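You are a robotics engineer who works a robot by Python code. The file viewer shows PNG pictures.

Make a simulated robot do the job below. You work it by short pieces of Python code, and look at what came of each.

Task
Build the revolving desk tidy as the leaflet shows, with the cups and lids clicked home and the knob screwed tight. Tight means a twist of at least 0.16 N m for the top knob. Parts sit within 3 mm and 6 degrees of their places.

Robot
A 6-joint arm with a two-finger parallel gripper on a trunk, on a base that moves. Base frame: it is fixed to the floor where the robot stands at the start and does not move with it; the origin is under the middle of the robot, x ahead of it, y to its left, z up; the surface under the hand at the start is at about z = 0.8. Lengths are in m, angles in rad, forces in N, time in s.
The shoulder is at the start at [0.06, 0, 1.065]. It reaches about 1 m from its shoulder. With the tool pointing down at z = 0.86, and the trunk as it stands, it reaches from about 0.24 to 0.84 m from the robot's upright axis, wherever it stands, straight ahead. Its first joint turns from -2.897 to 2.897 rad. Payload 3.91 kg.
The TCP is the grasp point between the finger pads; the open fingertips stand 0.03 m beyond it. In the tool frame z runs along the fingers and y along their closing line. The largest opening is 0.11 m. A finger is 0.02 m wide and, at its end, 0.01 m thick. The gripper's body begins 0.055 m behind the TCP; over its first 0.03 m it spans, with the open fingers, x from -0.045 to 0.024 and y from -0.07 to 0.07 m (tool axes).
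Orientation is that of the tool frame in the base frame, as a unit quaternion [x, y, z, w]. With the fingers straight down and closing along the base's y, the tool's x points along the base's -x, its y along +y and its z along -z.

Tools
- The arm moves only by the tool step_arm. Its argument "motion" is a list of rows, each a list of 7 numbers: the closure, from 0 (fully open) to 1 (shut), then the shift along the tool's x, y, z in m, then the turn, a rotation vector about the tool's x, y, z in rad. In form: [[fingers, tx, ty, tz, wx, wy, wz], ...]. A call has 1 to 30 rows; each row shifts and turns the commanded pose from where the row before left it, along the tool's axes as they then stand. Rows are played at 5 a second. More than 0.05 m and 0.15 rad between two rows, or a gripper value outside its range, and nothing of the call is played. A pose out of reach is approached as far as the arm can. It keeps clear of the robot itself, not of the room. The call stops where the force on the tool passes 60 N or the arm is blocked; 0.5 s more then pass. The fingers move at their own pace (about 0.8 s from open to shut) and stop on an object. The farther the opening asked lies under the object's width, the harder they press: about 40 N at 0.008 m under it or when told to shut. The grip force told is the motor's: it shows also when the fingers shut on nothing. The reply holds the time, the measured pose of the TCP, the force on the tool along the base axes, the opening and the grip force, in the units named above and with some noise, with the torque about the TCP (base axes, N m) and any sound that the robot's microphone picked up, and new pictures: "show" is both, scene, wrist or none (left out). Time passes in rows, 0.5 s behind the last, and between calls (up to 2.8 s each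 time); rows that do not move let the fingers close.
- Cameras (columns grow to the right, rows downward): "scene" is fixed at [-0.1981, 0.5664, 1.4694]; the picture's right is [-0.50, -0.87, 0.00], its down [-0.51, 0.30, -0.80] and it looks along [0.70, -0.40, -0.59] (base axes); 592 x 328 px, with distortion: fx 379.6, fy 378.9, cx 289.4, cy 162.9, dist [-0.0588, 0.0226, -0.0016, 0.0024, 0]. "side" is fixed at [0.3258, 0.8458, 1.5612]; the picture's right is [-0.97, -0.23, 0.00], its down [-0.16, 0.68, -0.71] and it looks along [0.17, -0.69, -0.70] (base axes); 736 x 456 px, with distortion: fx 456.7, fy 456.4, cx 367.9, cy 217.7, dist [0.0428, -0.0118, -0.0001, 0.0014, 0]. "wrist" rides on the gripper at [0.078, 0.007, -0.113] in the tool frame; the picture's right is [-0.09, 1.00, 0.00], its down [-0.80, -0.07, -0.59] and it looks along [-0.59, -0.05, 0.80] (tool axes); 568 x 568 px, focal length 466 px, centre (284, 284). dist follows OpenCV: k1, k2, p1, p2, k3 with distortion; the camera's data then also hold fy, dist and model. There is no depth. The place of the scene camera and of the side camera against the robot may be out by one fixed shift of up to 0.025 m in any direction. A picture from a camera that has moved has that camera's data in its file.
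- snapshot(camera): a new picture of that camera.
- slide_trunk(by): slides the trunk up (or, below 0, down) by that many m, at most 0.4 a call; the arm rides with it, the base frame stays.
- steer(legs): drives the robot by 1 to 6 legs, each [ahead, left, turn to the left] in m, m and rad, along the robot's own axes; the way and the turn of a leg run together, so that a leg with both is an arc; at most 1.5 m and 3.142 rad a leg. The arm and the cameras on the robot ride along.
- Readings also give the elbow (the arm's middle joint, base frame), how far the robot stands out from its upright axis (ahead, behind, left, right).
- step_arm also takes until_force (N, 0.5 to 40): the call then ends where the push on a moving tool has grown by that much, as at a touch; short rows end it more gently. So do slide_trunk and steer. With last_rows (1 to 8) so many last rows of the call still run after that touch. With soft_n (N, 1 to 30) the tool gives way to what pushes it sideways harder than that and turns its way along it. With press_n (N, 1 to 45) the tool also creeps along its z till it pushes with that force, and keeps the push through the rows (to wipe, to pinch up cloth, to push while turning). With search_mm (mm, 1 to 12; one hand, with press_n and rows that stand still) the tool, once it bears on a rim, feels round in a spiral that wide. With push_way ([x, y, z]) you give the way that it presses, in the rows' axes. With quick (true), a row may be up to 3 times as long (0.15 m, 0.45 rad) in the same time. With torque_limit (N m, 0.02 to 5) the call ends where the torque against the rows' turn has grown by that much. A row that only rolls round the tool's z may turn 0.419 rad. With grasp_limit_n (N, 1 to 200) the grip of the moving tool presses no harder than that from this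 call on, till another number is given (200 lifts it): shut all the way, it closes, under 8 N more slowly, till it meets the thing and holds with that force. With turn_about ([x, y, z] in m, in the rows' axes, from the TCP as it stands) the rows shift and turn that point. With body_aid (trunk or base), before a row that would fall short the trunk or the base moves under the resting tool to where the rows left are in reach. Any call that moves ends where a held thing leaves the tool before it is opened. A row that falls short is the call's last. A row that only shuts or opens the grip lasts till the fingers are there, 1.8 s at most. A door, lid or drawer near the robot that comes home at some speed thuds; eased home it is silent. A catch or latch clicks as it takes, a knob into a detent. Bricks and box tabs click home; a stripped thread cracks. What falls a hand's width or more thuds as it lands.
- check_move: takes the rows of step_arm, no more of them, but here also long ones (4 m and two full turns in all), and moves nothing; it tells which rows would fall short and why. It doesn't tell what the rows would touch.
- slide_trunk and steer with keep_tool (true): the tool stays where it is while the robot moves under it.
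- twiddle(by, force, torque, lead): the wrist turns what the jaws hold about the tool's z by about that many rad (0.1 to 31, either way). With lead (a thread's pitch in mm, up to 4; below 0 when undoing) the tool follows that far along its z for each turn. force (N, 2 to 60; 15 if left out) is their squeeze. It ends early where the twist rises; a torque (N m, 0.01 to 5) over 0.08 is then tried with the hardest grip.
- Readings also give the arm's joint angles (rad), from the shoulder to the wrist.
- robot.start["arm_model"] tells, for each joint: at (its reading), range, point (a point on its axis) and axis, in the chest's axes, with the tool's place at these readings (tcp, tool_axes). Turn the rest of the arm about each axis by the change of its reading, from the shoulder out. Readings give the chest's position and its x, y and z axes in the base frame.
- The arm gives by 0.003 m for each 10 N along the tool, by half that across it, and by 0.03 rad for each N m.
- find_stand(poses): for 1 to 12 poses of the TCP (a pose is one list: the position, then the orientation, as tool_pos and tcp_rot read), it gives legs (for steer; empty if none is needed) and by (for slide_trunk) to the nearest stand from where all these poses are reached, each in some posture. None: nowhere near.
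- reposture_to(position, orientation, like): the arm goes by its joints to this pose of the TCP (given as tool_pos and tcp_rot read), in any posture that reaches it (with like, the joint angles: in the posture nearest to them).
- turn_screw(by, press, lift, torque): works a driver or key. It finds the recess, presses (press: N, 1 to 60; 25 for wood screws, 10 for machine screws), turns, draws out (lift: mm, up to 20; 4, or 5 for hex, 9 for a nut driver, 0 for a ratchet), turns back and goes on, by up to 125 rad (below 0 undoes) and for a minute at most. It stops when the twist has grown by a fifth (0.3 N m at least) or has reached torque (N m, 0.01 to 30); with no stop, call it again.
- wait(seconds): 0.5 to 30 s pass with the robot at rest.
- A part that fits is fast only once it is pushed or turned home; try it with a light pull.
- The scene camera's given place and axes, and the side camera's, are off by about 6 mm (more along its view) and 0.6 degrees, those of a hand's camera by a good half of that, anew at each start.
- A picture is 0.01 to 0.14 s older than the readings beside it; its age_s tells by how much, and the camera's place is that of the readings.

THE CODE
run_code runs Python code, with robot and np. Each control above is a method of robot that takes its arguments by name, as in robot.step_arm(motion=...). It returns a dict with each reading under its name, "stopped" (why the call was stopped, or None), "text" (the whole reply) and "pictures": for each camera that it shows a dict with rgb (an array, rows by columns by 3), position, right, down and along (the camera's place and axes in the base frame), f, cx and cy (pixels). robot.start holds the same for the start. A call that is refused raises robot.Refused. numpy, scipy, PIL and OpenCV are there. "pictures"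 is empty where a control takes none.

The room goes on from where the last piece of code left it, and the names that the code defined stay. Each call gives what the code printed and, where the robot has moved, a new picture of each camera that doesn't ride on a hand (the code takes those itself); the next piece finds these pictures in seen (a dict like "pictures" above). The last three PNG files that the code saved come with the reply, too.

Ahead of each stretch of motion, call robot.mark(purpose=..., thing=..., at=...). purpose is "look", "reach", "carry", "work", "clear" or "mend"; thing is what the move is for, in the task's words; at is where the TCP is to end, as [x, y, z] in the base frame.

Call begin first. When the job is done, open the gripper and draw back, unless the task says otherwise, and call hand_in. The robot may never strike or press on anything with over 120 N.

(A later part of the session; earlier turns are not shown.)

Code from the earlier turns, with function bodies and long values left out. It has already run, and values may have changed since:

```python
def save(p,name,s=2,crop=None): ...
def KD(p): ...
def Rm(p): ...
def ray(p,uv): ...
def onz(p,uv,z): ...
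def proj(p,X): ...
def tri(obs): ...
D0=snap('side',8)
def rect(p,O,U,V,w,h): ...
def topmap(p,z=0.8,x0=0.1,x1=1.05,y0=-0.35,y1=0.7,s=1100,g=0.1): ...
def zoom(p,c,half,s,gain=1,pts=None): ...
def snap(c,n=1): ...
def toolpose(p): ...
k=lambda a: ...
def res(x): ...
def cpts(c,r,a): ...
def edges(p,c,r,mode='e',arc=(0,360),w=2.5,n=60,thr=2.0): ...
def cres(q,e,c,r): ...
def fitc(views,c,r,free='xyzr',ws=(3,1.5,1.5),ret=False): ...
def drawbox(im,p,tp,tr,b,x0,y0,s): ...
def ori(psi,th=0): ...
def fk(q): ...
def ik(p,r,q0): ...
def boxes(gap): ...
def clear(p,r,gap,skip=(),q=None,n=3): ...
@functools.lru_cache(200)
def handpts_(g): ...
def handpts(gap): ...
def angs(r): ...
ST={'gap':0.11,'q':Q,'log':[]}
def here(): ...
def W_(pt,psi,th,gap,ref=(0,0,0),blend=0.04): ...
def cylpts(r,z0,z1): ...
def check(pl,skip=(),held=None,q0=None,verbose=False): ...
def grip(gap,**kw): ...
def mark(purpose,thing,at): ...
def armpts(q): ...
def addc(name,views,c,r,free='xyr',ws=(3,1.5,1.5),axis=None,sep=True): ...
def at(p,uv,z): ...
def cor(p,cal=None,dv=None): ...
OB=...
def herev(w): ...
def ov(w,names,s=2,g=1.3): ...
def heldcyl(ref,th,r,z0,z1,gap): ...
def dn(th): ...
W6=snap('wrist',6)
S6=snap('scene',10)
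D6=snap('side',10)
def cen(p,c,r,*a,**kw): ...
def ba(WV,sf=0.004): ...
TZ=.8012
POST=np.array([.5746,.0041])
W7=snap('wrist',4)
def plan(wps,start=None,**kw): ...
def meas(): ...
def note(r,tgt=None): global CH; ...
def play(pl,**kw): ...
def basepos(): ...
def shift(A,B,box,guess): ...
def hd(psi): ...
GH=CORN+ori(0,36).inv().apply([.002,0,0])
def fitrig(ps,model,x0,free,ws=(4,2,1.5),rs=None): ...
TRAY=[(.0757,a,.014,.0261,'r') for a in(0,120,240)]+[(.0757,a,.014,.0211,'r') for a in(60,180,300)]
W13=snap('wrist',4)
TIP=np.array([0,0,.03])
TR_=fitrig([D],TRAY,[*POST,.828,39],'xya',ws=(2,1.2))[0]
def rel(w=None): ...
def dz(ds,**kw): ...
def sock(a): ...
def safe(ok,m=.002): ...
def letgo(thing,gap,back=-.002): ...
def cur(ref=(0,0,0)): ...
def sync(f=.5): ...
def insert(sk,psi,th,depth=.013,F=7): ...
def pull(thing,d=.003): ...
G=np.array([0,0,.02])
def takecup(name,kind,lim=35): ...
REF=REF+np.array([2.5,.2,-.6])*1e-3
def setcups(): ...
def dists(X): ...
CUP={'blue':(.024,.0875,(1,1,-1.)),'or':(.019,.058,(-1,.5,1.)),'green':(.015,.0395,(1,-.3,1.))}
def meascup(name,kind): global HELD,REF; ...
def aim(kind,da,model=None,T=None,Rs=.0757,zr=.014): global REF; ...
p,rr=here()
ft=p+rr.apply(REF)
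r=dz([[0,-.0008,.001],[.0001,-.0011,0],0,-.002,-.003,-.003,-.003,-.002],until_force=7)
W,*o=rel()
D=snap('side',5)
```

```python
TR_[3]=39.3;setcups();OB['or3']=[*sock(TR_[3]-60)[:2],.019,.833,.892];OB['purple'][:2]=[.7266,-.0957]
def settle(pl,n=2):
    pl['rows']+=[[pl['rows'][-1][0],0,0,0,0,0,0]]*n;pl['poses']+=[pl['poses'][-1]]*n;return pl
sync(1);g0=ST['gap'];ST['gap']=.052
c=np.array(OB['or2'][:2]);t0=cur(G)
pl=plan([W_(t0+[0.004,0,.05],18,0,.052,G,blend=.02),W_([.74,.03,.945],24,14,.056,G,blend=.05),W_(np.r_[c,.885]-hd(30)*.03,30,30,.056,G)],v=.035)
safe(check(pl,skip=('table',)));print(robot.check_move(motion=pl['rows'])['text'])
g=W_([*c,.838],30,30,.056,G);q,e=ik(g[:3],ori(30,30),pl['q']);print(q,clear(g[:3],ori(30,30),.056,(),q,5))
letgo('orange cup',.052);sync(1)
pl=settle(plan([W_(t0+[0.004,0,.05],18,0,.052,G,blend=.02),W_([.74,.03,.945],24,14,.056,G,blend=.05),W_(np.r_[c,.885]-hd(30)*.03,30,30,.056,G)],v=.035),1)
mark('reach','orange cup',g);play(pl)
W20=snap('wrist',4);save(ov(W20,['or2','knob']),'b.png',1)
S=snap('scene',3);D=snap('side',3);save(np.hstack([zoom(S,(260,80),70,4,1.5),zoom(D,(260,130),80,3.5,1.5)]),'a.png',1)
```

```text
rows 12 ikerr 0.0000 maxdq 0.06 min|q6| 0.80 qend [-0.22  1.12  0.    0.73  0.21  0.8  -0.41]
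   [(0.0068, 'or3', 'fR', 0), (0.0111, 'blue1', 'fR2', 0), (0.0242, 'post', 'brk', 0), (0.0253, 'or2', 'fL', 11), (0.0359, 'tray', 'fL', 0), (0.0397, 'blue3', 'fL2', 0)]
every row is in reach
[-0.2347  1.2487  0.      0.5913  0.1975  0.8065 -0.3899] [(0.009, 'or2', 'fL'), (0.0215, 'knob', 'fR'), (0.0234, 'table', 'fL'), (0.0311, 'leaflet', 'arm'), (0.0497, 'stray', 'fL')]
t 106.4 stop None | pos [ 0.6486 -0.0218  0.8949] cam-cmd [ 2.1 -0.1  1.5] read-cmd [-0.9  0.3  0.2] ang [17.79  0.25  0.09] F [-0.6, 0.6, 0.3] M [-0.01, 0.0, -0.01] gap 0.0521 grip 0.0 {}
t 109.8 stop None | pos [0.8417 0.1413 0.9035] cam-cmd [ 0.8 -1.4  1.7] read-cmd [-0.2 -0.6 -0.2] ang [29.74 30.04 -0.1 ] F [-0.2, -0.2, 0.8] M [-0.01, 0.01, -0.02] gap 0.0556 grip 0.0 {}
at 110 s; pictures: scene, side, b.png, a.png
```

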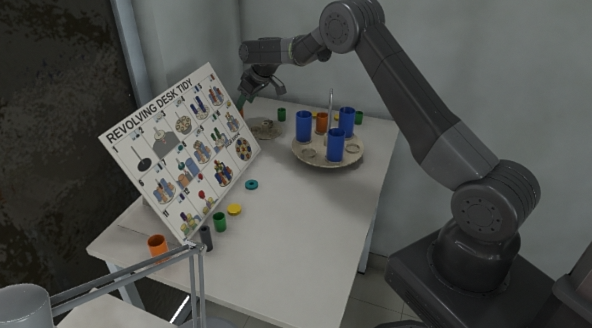

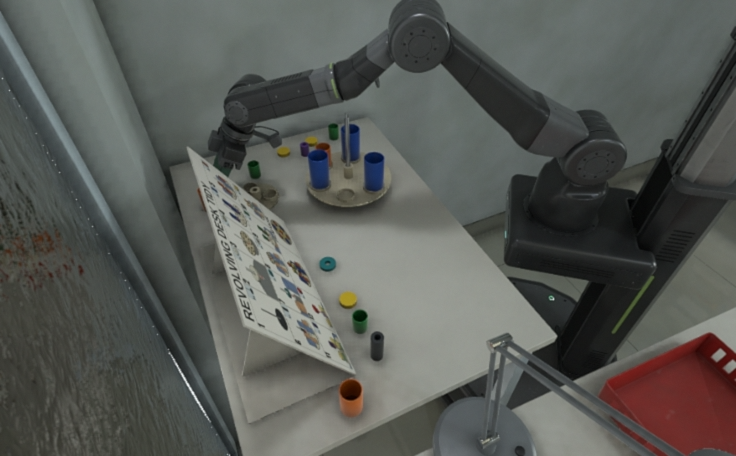

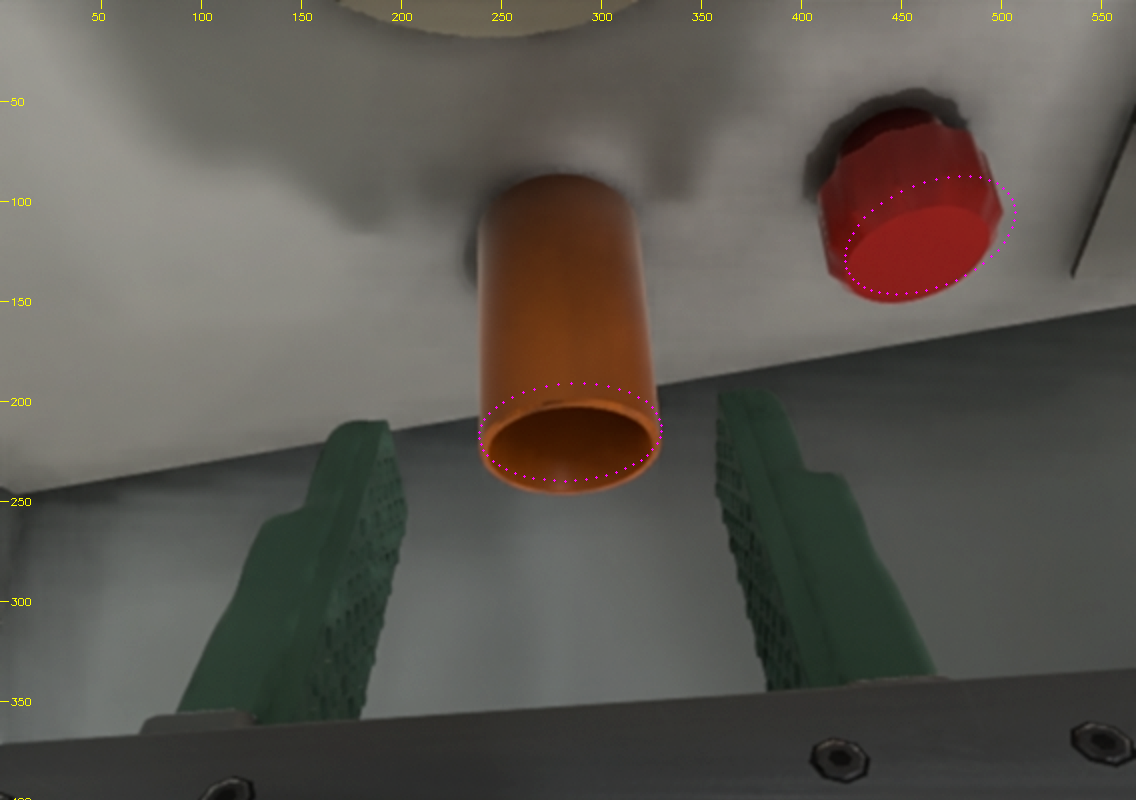

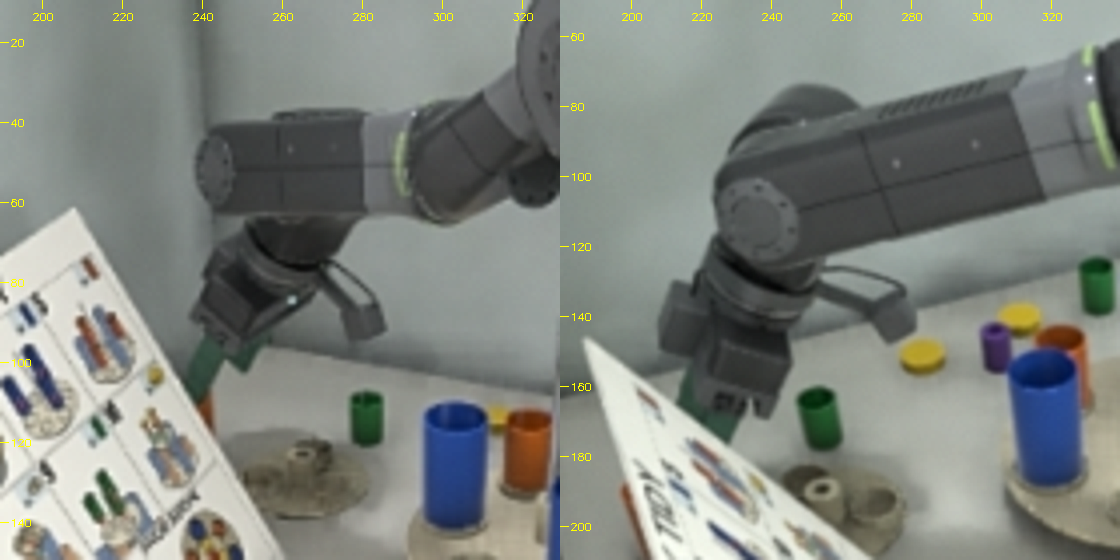

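```python
x=fitc([(W20,CUP['or'][2],(90,270))],at(W20,(284.5,222.5),.8597),.0188,'xy',ws=(5,2,1.5));y=fitc([(W20,CUP['or'][2],(-70,70))],[*x[0][:2],.8017],.019,'xy',ws=(5,2,1.5));print(x,y)
kx=fitc([(W20,(-1,0,0),(-70,70)),(W20,(-1,1,1),(110,250))],at(W20,(456,126),.831),.015,'xyr',ws=(5,2,1.5));print('knob',kx)
print('knob top',tri([(cor(W6),(378,165)),(cor(W7),(387,190.5)),(cor(W13),(407.5,335.5)),(cor(W20),proj(cor(W20),kx[0][:3]))]))
save(np.hstack([zoom(W20,(453,100),65,5,1.8),zoom(W13,(406,322),26,12.5,1.8)]),'c.png',1)
c=(x[0][:2]+y[0][:2])/2;OB['or2'][:2]=c;ST['PC']=here()[0]
pl=plan([W_(np.r_[c,.855]-hd(30)*.004,30,30,.056,G,blend=.012),W_([*c,.838],30,30,.056,G)],v=.022)
safe(check(pl,skip=('table',)));print(robot.check_move(motion=pl['rows'])['text']);play(pl)
takecup('or2','or')
```

```text
(array([0.8805, 0.1647, 0.8597, 0.0188]), 0.15, 60) (array([0.8792, 0.1639, 0.8017, 0.019 ]), 0.16, 58)
knob (array([0.8281, 0.2195, 0.831 , 0.014 ]), 0.1, 120)
knob top (array([0.8273, 0.2199, 0.8296]), [array([-0.2,  1.2]), array([-0.,  1.]), array([-0.2, -1.1]), array([ 1.4, -3.5])])
rows 5 ikerr 0.0000 maxdq 0.06 min|q6| 0.81 qend [-0.24  1.26  0.    0.57  0.19  0.82 -0.39]
   [(0.0089, 'or2', 'fR', 2), (0.0231, 'knob', 'fR', 4), (0.0289, 'leaflet', 'arm', 4), (0.0534, 'stray', 'fL', 4), (0.0615, 'blue1', 'cam', 0), (0.0638, 'backwall', 'fR', 4)]
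every row is in reach
t 111.1 stop None | pos [0.8714 0.1603 0.8551] cam-cmd [ 0.1  0.8 -0. ] read-cmd [ 0.3  1.4 -1.2] ang [29.78 30.1  -0.07] F [-0.6, 0.2, -0.2] M [0.0, 0.02, 0.0] gap 0.0556 grip 0.0 {}
t 112.6 stop None | pos [0.8713 0.1607 0.854 ] cam-cmd [ 0.2  1.8 -0.9] read-cmd [-0.   1.4 -2.6] ang [29.73 30.24  0.23] F [0.0, 0.4, -0.4] M [0.03, 0.0, 0.01] gap 0.0371 grip 31.6 {'mean force': [-0.06, 0.01, -0.18]}
top (array([0.8783, 0.1652, 0.8597, 0.0188]), 0.1, 60) REF [ 0.0196 -0.0001  0.0496]
at 113 s; pictures: scene, side, c.png, a.png
```

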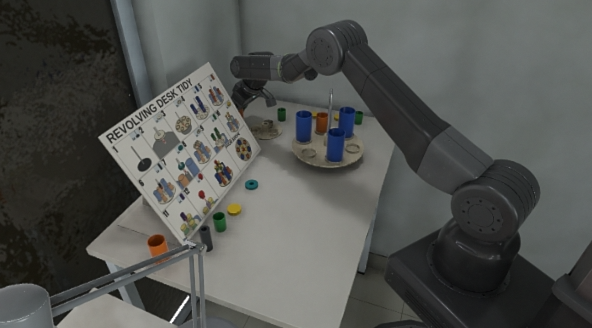

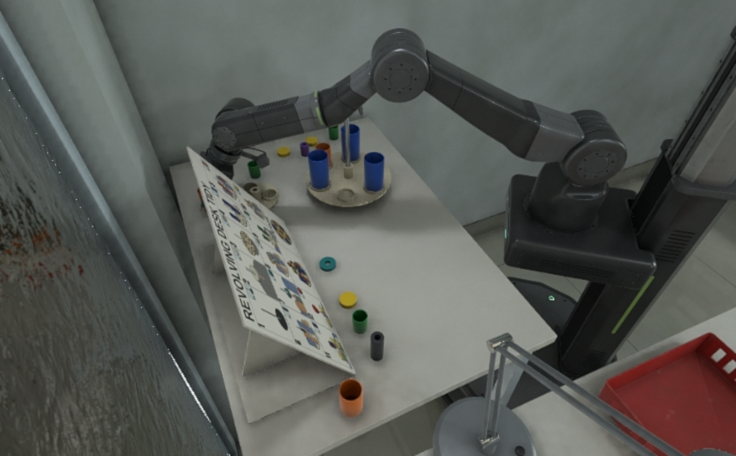

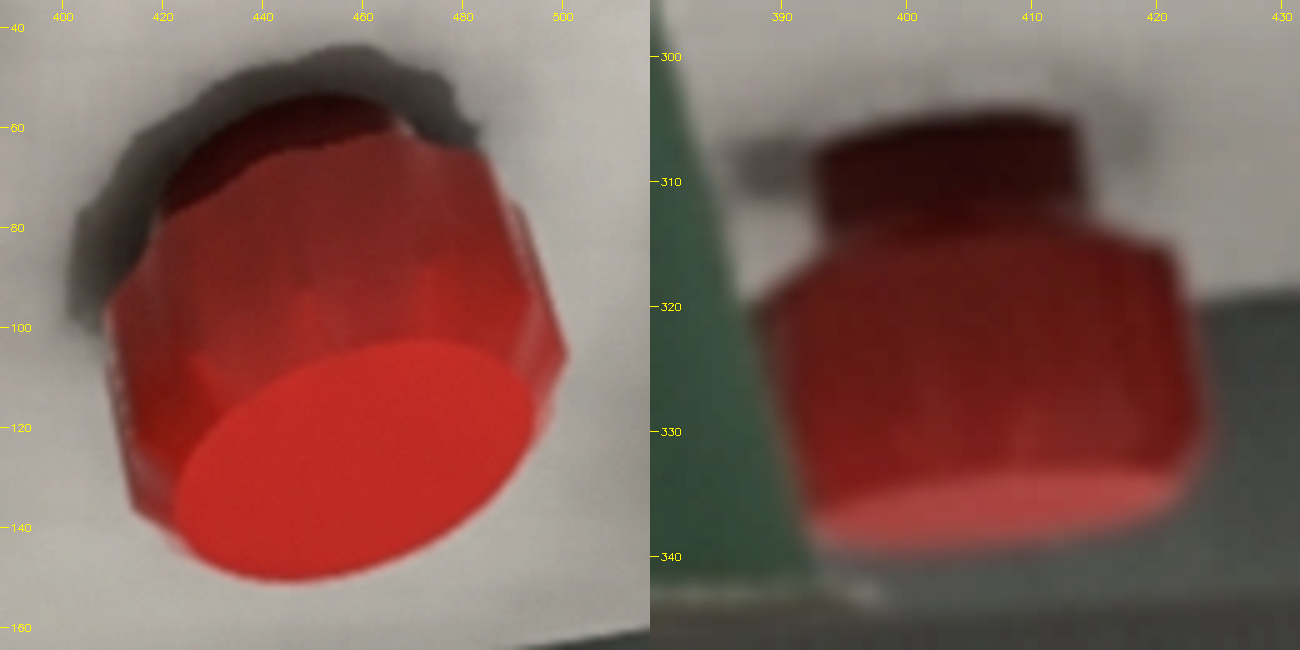

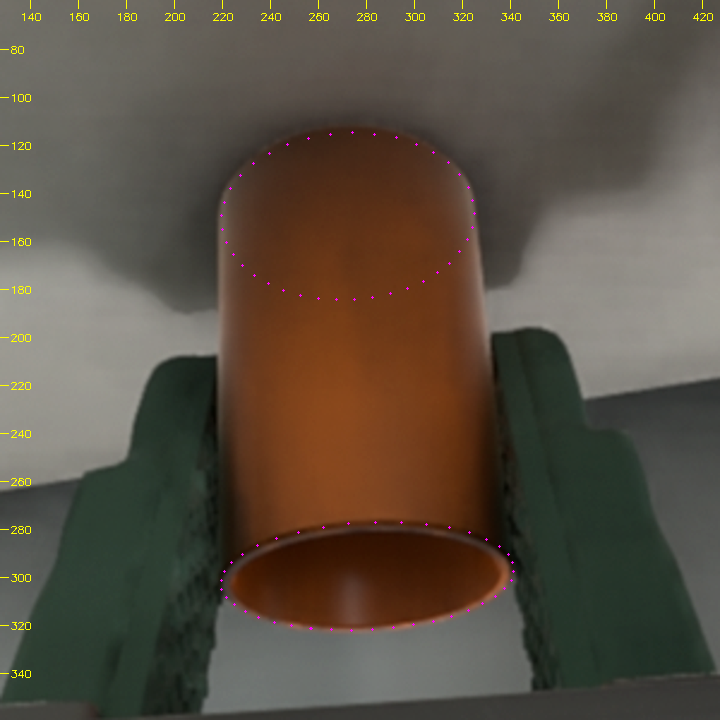

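```python
OB['knob']=[.8285,.2200,.0168,TZ,.8305]
s_=sock(TR_[3]+60)
pl=settle(plan([W_(cur(REF)+[-.006,-.006,.055],29,30,.024,REF,blend=.03),W_([.76,.112,.87],8,30,.024,REF,blend=.05),W_([.60,.122,.87],-38,30,.024,REF,blend=.04),W_(s_+[0,0,.022],-45,30,.024,REF)],v=.035))
safe(check(pl,held=HELD,skip=('table',)),.008);print(robot.check_move(motion=pl['rows'])['text']);mark('carry','orange cup',W_(s_,-45,30,0,REF));play(pl)
sk=aim('or',60)
```

```text
rows 18 ikerr 0.0000 maxdq 0.28 min|q6| 0.48 qend [-0.45  0.67  0.    1.82 -0.87  0.66  1.94]
   [(0.0119, 'blue1', 'fL', 11), (0.0145, 'tray', 'held', 15), (0.0184, 'blue2', 'fL2', 15), (0.0246, 'blue1', 'held', 11), (0.0301, 'knob', 'fR', 0), (0.0327, 'blue2', 'held', 15)]
every row is in reach
t 116.5 stop None | pos [0.5549 0.084  0.9077] cam-cmd [-2.3 -0.8 -0.4] read-cmd [-1.7  0.2 -1.6] ang [-45.    30.06   0.04] F [-0.2, 0.4, -1.2] M [-0.04, -0.02, 0.0] gap 0.0371 grip 31.4 {'mean force': [-0.22, -0.05, -0.39]}
tray (array([ 0.5742,  0.003 ,  0.8272, 40.2595,  0.    ]), 0.2, 89) 
socket [0.5607 0.0775 0.8412] foot (array([0.5589, 0.0791, 0.8551, 0.019 ]), 0.26, 60) dREF mm [ 1.4 -0.  -0.8] off mm [  1.8  -1.6 -13.9]
at 116 s; pictures: scene, side, b.png
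```

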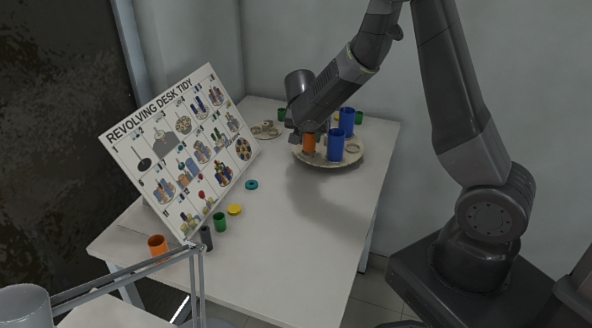

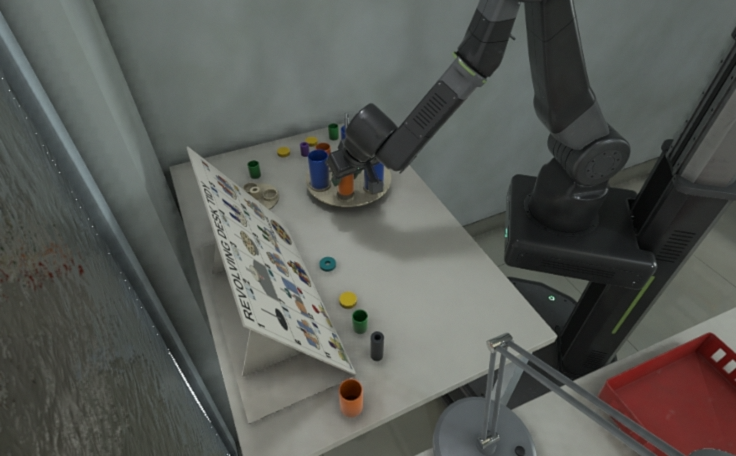

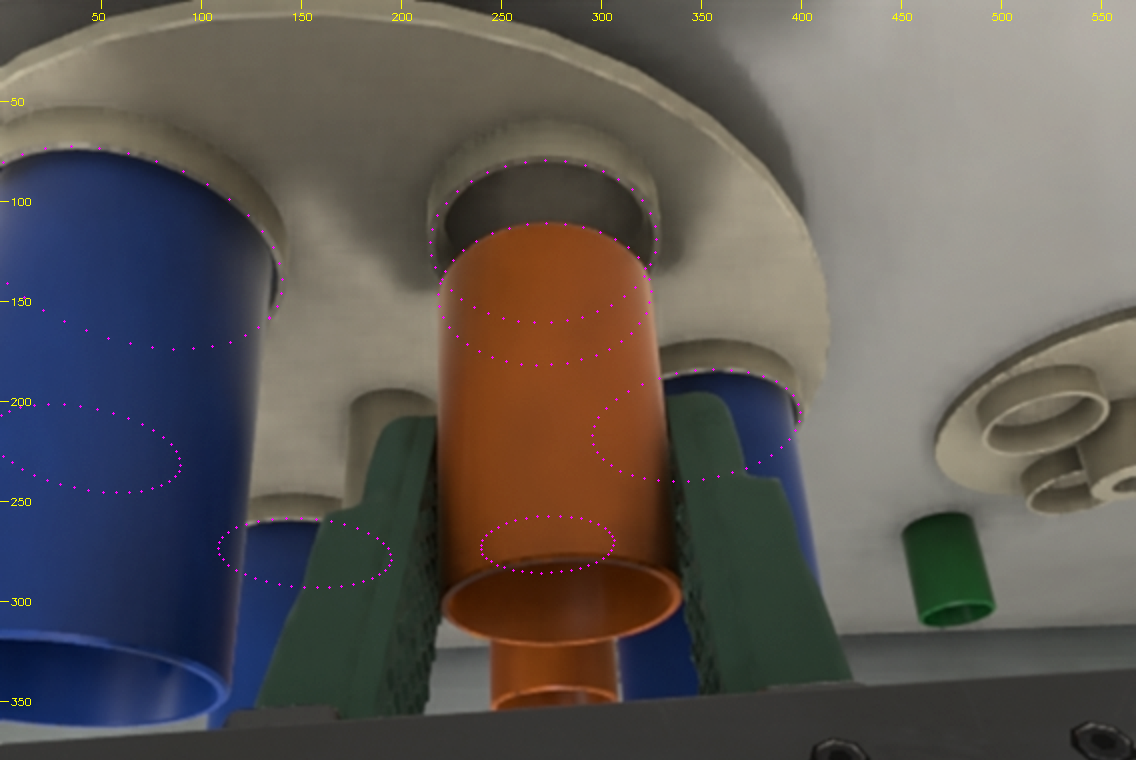

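```python
CUP['or']=(.0188,.0586,(-1,.5,1.))
W21=ST['W']
r=insert(sk-hd(-45)*.0006,-45,30)
if 'snap' in str(r.get('heard')):pull('orange cup')
W,*o=rel();print(o);save(zoom(W,(277,145),80,5,1.4),'b.png',1)
```

```text
t 118.7 stop stopped in row 9: the force on the tool changed by as much as was asked; the commanded pose now lies on the row's line, as far along as the tool got | pos [0.557  0.0833 0.8856] cam-cmd [ 1.2  0.2 -0.1] read-cmd [ 0.8  1.9 -0.7] ang [-45.14  30.57  -0.05] F [0.4, -2.1, 1.2] M [-0.12, -0.09, -0.05] gap 0.0371 grip 31.6 {'heard': 'snap'}
foot [0.5613 0.0788 0.8329]
t 119.4 stop None | pos [0.5572 0.0826 0.8879] cam-cmd [ 1.3  0.2 -0.7] read-cmd [ 1.1  0.5 -1.6] ang [-45.06  29.94   0.03] F [0.9, -2.8, -5.1] M [0.17, 0.07, -0.06] gap 0.0371 grip 31.4 {'mean force': [0.17, -3.14, -4.36]}
[array([ 0.5731,  0.0056,  0.8291, 39.764 ,  0.    ]), array([-0.0115,  0.0726,  0.006 ])]
at 119 s; pictures: scene, side, b.png
```

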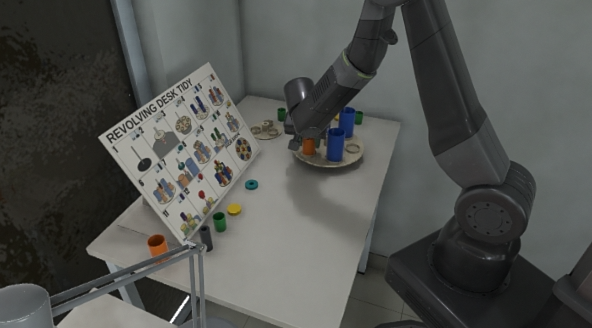

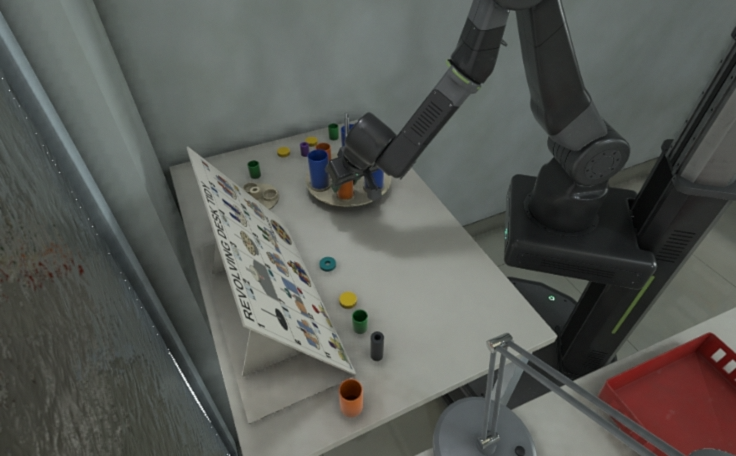

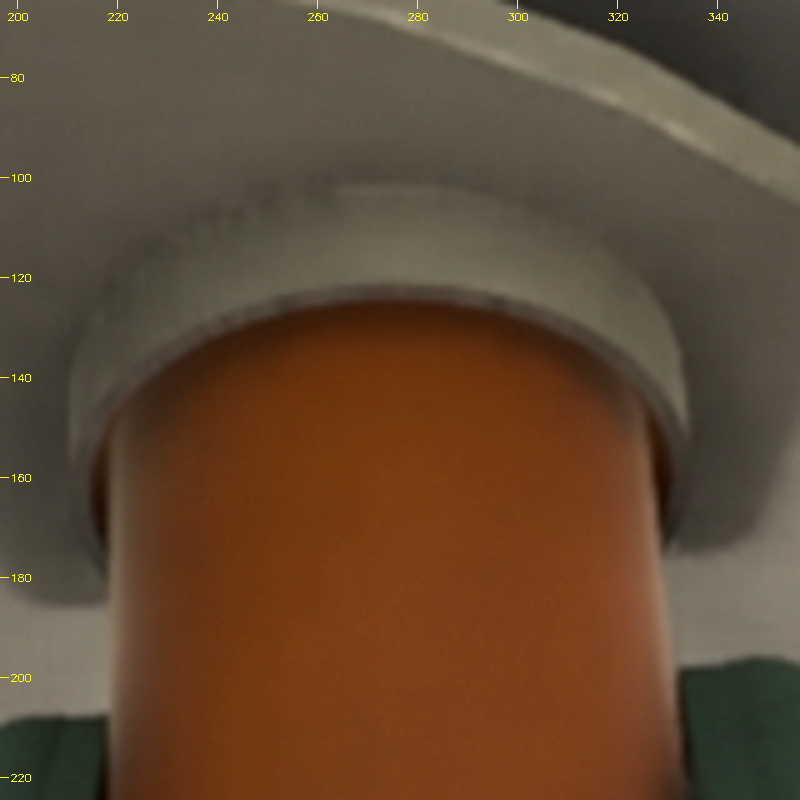

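```python
TR_[3]=39.8;setcups();OB['or3']=[*sock(TR_[3]-60)[:2],.019,.833,.892];OB['or2']=[*sock(TR_[3]+60)[:2],.019,.833,.892]
c=np.array(OB['or1'][:2])
for psi in(-50,-30,-10,10,40,90):
    g=W_([*c,.832],psi,0,.054,TIP);q,e=ik(g[:3],ori(psi),[-1,.8,0,1.2,0,1,1]);print(psi,q.round(2),clear(g[:3],ori(psi),.054,('or1','table'),q))
for psi in(-10,10,20,90,100,110):
    g=W_([*OB['dark'][:2],.836],psi,34,.04,GH);q,e=ik(g[:3],ori(psi,34),[-1,.8,0,1.6,np.sign(psi-55),.6,-np.sign(psi-55)]);print('dark',psi,q.round(2),clear(g[:3],ori(psi,34),.04,('dark','table'),q))
for psi in(-30,-20,20,30,40,50):
    g=W_([*POST,.902],psi,34,.04,GH);q,e=ik(g[:3],ori(psi,34),[0,.6,0,1.6,np.sign(psi-10)*.5,.6,-np.sign(psi-10)]);print('post',psi,q.round(2),clear(g[:3],ori(psi,34),.04,('table',),q))
```

```text
-50 [-1.09  1.05  0.    0.95 -0.    1.14  1.97] [(0.0073, 'leaflet', 'box'), (0.0519, 'lamp', 'arm'), (0.0546, 'dark', 'fL2')]
-30 [-1.09  1.05  0.    0.95 -0.    1.14  1.62] [(0.0063, 'leaflet', 'box'), (0.0488, 'dark', 'fL2'), (0.0519, 'lamp', 'arm')]
-10 [-1.09  1.05  0.    0.95 -0.    1.14  1.27] [(0.0091, 'leaflet', 'fL'), (0.05, 'dark', 'fL2'), (0.0519, 'lamp', 'arm')]
10 [-1.09  1.05  0.    0.95 -0.    1.14  0.92] [(0.0021, 'leaflet', 'fL'), (0.0492, 'dark', 'fL2'), (0.0519, 'lamp', 'arm')]
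40 [-1.09  1.05  0.    0.95 -0.    1.14  0.4 ] [(-0.0018, 'leaflet', 'fL2'), (0.0519, 'lamp', 'arm'), (0.061, 'leaflet', 'arm')]
90 [-1.09  1.05  0.    0.95 -0.    1.14 -0.48] [(-0.0036, 'leaflet', 'rail'), (0.0519, 'lamp', 'arm'), (0.061, 'leaflet', 'arm')]
dark -10 [-1.22  0.87  0.    1.61 -0.91  0.77  2.1 ] [(-0.0096, 'lamp', 'cam'), (-0.0095, 'lamp', 'arm'), (0.0241, 'green1', 'fL')]
dark 10 [-1.16  0.82  0.    1.77 -1.21  0.52  2.05] [(0.0183, 'green1', 'fL'), (0.0252, 'lamp', 'arm'), (0.0368, 'leaflet', 'fR')]
dark 20 [-1.1   0.8   0.    1.83 -1.42  0.4   2.07] [(0.018, 'green1', 'fL'), (0.0401, 'leaflet', 'fR'), (0.0463, 'lamp', 'arm')]
dark 90 [-0.86  0.77  0.    1.53  0.82  0.52 -1.37] [(0.0248, 'green1', 'fL2'), (0.032, 'leaflet', 'fL'), (0.0681, 'or1', 'fL')]
dark 100 [-0.83  0.79  0.    1.48  0.82  0.65 -1.52] [(0.0285, 'green1', 'fL2'), (0.0313, 'leaflet', 'fL'), (0.0634, 'or1', 'fL')]
dark 110 [-0.81  0.82  0.    1.42  0.79  0.78 -1.65] [(0.0303, 'leaflet', 'fL'), (0.0325, 'green1', 'fL2'), (0.0588, 'or1', 'fL')]
post -30 [-0.22  0.58  0.    1.95 -1.23  0.41  1.85] [(0.0058, 'post', 'box'), (0.0189, 'blue1', 'fR'), (0.0207, 'blue3', 'fL')]
post -20 [-0.15  0.56  0.    1.99 -1.4   0.28  1.81] [(0.0058, 'post', 'box'), (0.0189, 'blue3', 'fL'), (0.019, 'blue1', 'fR')]
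post 20 [-0.05  0.53  0.    1.75  0.54  0.33 -0.77] [(0.0058, 'post', 'box'), (0.0173, 'blue2', 'fR2'), (0.0178, 'blue3', 'fL2')]
post 30 [ 0.02  0.55  0.    1.7   0.69  0.47 -1.1 ] [(0.0058, 'post', 'box'), (0.0146, 'blue3', 'fL2'), (0.0147, 'blue2', 'fR2')]
post 40 [ 0.07  0.57  0.    1.65  0.74  0.61 -1.32] [(0.0058, 'post', 'box'), (0.0136, 'blue2', 'fR2'), (0.0136, 'blue3', 'fL2')]
post 50 [ 0.1   0.6   0.    1.59  0.75  0.74 -1.49] [(0.0058, 'post', 'box'), (0.0147, 'blue2', 'fR2'), (0.0147, 'blue3', 'fL2')]
at 119 s; pictures: none, as the robot has not moved
```

```python
def mk():
    t0=cur(G)
    return plan([W_(t0+[-.02,.045,.04],-45,29,.052,G,blend=.03),W_([.385,.46,.93],-20,8,.054,G,blend=.06),W_([c[0]-.008,c[1]+.002,.895],-17,6,.054,G,blend=.025),W_([*c,.841],-17,6,.054,G)])
g0=ST['gap'];ST['gap']=.052;safe(check(mk(),skip=('table',)),.004);ST['gap']=g0
letgo('orange cup',.052);sync(1);pl=mk();mark('reach','orange cup',pl['poses'][-1][0]);play(pl)
W=snap('wrist',3);save(ov(W,['or1','dark']),'b.png',1)
```

```text
rows 17 ikerr 0.0000 maxdq 0.13 min|q6| 0.65 qend [-1.13  1.04  0.    0.99 -0.12  1.09  1.48]
   [(0.0046, 'or2', 'fL', 0), (0.0078, 'or1', 'fR', 14), (0.0123, 'leaflet', 'fL', 16), (0.0138, 'blue2', 'fL2', 0), (0.0256, 'tray', 'fL', 0), (0.0295, 'lamp', 'cam', 11)]
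t 120.2 stop None | pos [0.5573 0.0842 0.8878] cam-cmd [0.3 1.8 1.1] read-cmd [2.2 2.1 0.4] ang [-45.09  30.3    0.11] F [0.4, 0.0, 0.0] M [-0.02, 0.02, -0.02] gap 0.052 grip 0.0 {}
t 124.1 stop None | pos [0.4141 0.5514 0.8593] cam-cmd [-3.5 -0.2 -1.9] read-cmd [-3.5 -0.3 -2. ] ang [-17.18   6.01  -0.04] F [-0.8, -0.9, 0.3] M [0.03, 0.0, 0.03] gap 0.052 grip 0.0 {}
at 124 s; pictures: scene, side, b.png
```

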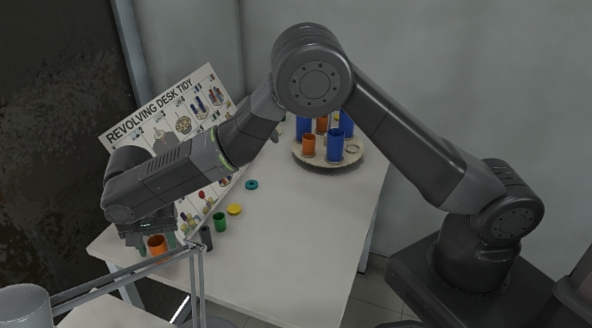

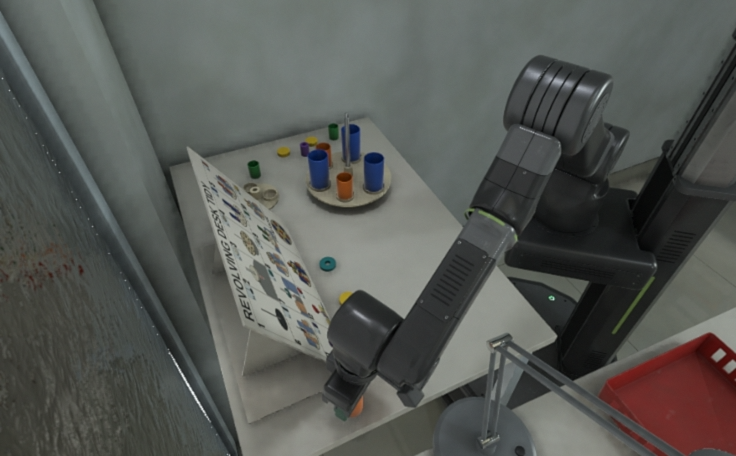

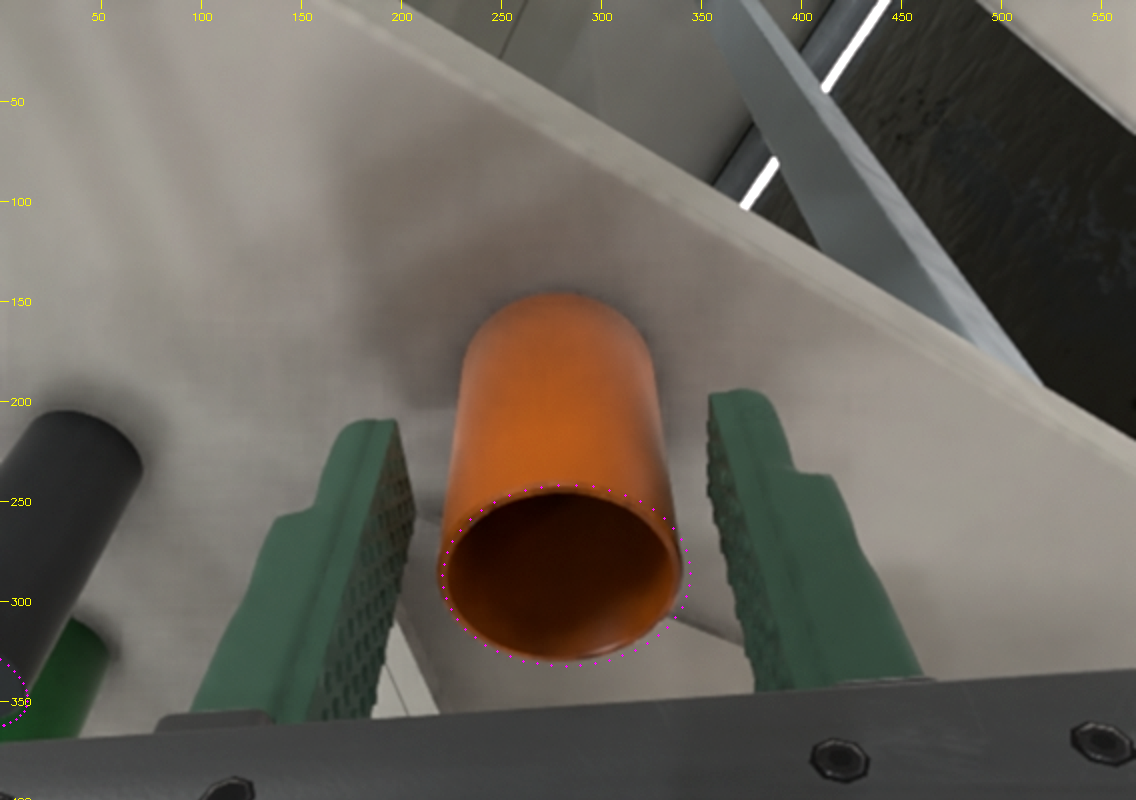

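```python
takecup('or1','or')
s_=sock(TR_[3]+180)
pl=settle(plan([W_(cur(REF)+[-.03,0,.085],-17,6,.024,REF,blend=.035),W_([.40,.10,.885],10,6,.024,REF,blend=.08),W_(s_+[-.045,-.005,.04],20,6,.024,REF,blend=.035),W_(s_+[0,0,.022],20,6,.024,REF)]))
safe(check(pl,held=HELD,skip=('table',)),.008);mark('carry','orange cup',W_(s_,20,6,0,REF));play(pl)
sk=aim('or',180)
```

```text
t 125.2 stop None | pos [0.4142 0.5514 0.8596] cam-cmd [-3.3 -0.2 -1.7] read-cmd [-3.4 -0.3 -1.8] ang [-17.2    6.03   0.04] F [1.2, -0.1, -0.1] M [-0.01, -0.04, -0.01] gap 0.0364 grip 31.4 {'mean force': [-0.02, -0.13, -0.04]}
top (array([0.4184, 0.5504, 0.8603, 0.0186]), 0.1, 60) REF [ 0.0017 -0.      0.0576]
rows 23 ikerr 0.0000 maxdq 0.18 min|q6| 0.71 qend [-0.02  0.58  0.    1.71  0.05  0.76 -0.36]
   [(0.0145, 'tray', 'held', 20), (0.0181, 'blue2', 'fR2', 20), (0.0207, 'blue2', 'held', 16), (0.0219, 'leaflet', 'fL', 0), (0.0222, 'leaflet', 'held', 0), (0.0245, 'dark', 'held', 5)]
t 130.5 stop None | pos [ 0.5144 -0.0461  0.9144] cam-cmd [ 2.9 -0.4  1.7] read-cmd [1.2 0.1 0.2] ang [19.86  6.29  0.1 ] F [-0.4, -0.3, 0.2] M [0.01, 0.01, 0.01] gap 0.0364 grip 30.5 {'mean force': [0.16, -0.22, -0.25]}
tray (array([ 0.5753,  0.0044,  0.8268, 39.572 ,  0.    ]), 0.26, 93) 
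socket [ 0.517  -0.0438  0.8408] foot (array([ 0.5199, -0.0444,  0.8572,  0.0188]), 0.2, 60) dREF mm [-0.3 -0.   0. ] off mm [ -2.9   0.6 -16.4]
at 131 s; pictures: scene, side, a.png, b.png
```

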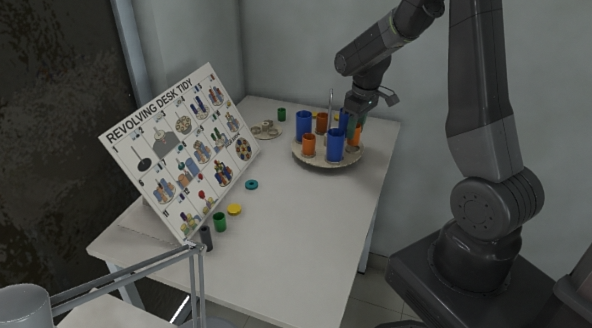

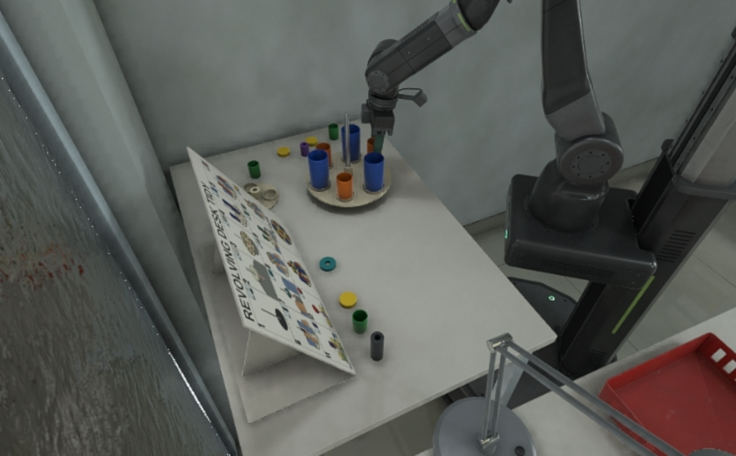

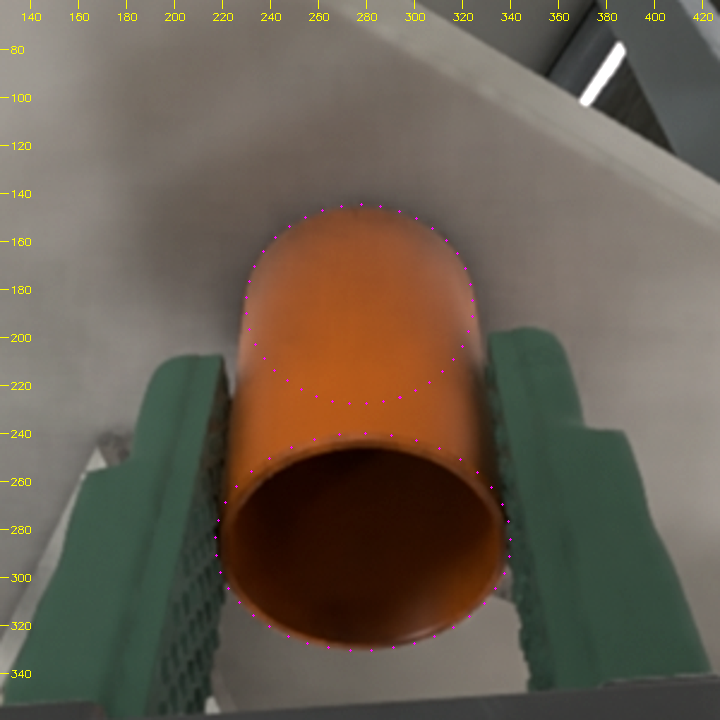

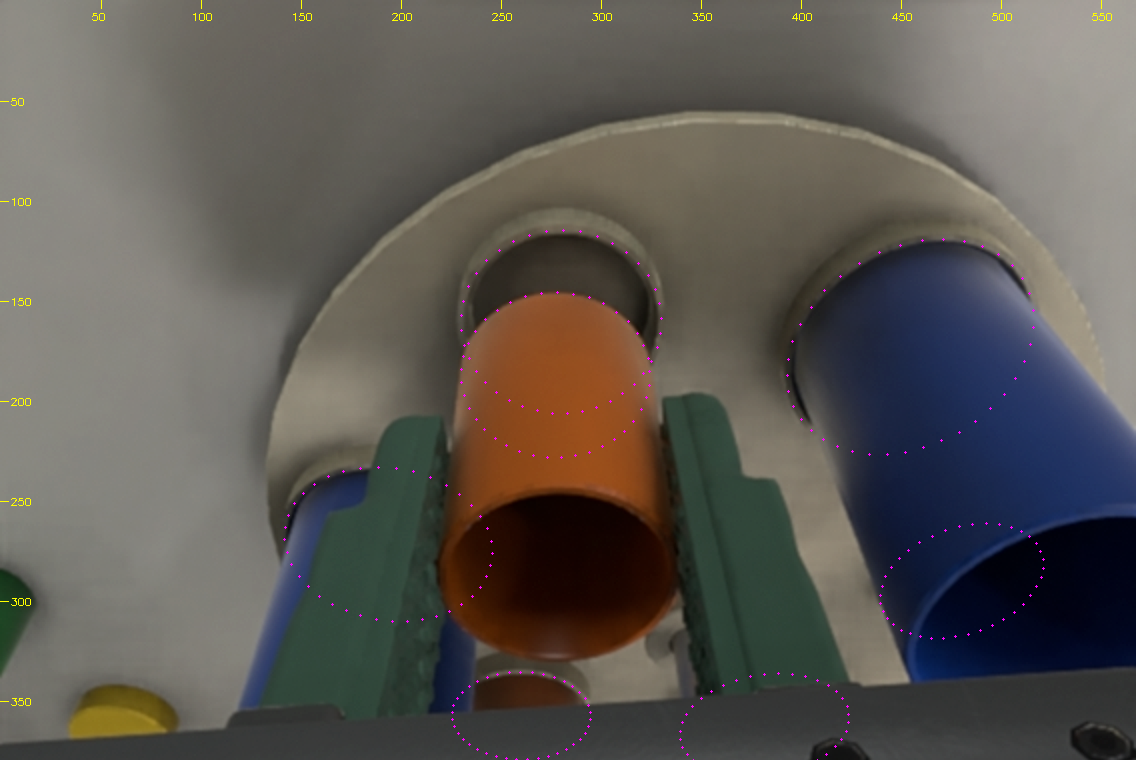

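```python
r=insert(sk,20,6)
if 'snap' in str(r.get('heard')):pull('orange cup')
W,*o=rel();print(o);save(zoom(W,(277,175),80,5,1.4),'b.png',1)
```

```text
t 132.9 stop stopped in row 9: the force on the tool changed by as much as was asked; the commanded pose now lies on the row's line, as far along as the tool got | pos [ 0.5108 -0.0457  0.8911] cam-cmd [-1.9 -0.1 -0.1] read-cmd [-1.8 -0.2 -0.7] ang [19.89  6.24  0.16] F [-2.6, -1.7, 3.2] M [0.05, 0.01, 0.03] gap 0.0364 grip 31.0 {'heard': 'snap'}
foot [ 0.5151 -0.0441  0.8336]
t 133.6 stop None | pos [ 0.5105 -0.0456  0.8917] cam-cmd [-2.   0.4 -2.7] read-cmd [-2.2 -0.6 -2.9] ang [19.66  5.92  0.07] F [-1.4, -2.6, -1.7] M [-0.15, 0.11, -0.04] gap 0.0364 grip 31.3 {'mean force': [-1.55, -2.84, -1.7]}
[array([ 0.5729,  0.0027,  0.8287, 38.6492,  0.    ]), array([-0.058 , -0.0461,  0.0052])]
at 134 s; pictures: scene, side, b.png
```

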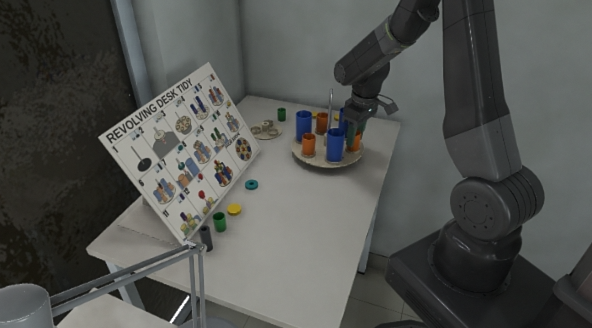

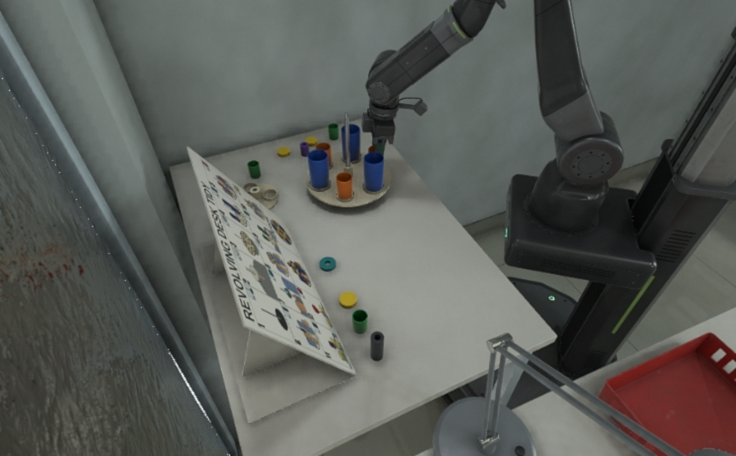

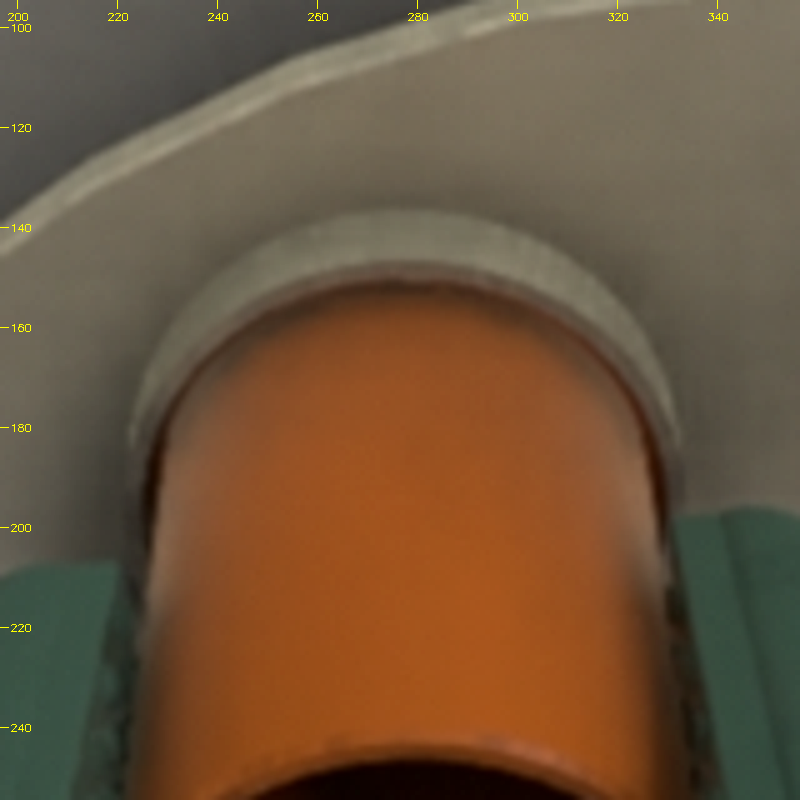

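```python
TR_[3]=39.2
def setall():
    setcups()
    for n,a in(('or3',-60),('or2',60),('or1',180)):OB[n]=[*sock(TR_[3]+a)[:2],.019,.833,.892]
setall();c=np.array(OB['dark'][:2])
def mk():
    t0=cur(GH)
    return plan([W_(t0+[-.025,-.008,.06],22,7,.052,GH,blend=.025),W_([.42,.12,.935],48,16,.046,GH,blend=.08),W_(np.r_[c,.89]-hd(92)*.02,92,35,.042,GH,blend=.035),W_([*c,.836],92,35,.042,GH)])
g0=ST['gap'];ST['gap']=.052;safe(check(mk(),skip=('table',)),.004);ST['gap']=g0
letgo('orange cup',.052);sync(.7);pl=mk();mark('reach','dark spacer',pl['poses'][-1][0]);play(pl)
W=snap('wrist',3);save(ov(W,['dark'],g=1.8),'b.png',1)
S22=snap('scene',8);D22=snap('side',8)
save(np.hstack([zoom(S6,(331,95),14,10,1.3),zoom(S22,(331,95),14,10,1.3),zoom(D6,(347,119),14,10,1.3),zoom(D22,(347,119),14,10,1.3)]),'a.png',1)
print('post top shift',shift(D6,D22,(341,110,351,121),(0,0)),shift(S6,S22,(326,86,336,104),(0,0)))
```

```text
rows 19 ikerr 0.0000 maxdq 0.11 min|q6| 0.54 qend [-0.84  0.78  0.    1.52  0.86  0.55 -1.45]
   [(0.007, 'or1', 'fR', 0), (0.009, 'dark', 'fR', 17), (0.0124, 'blue2', 'fL', 4), (0.0248, 'green1', 'fL2', 18), (0.0312, 'blue3', 'fL', 0), (0.0313, 'leaflet', 'fL', 18)]
t 134.6 stop None | pos [ 0.513  -0.0451  0.8922] cam-cmd [0.5 0.5 0.6] read-cmd [ 0.2  0.5 -1.2] ang [19.93  6.3  -0.22] F [0.8, 0.3, -1.2] M [0.02, 0.0, 0.01] gap 0.0522 grip 0.0 {}
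t 138.9 stop None | pos [0.3969 0.4371 0.8624] cam-cmd [-1.8 -1.9 -3.3] read-cmd [-3.1 -1.3 -5. ] ang [92.01 35.15  0.02] F [-0.7, 0.5, -0.9] M [0.0, -0.03, 0.0] gap 0.0424 grip 0.1 {}
post top shift [0.0831 0.078  0.9763] [ 0.0423 -0.1001  0.9824]
at 139 s; pictures: scene, side, b.png, a.png
```

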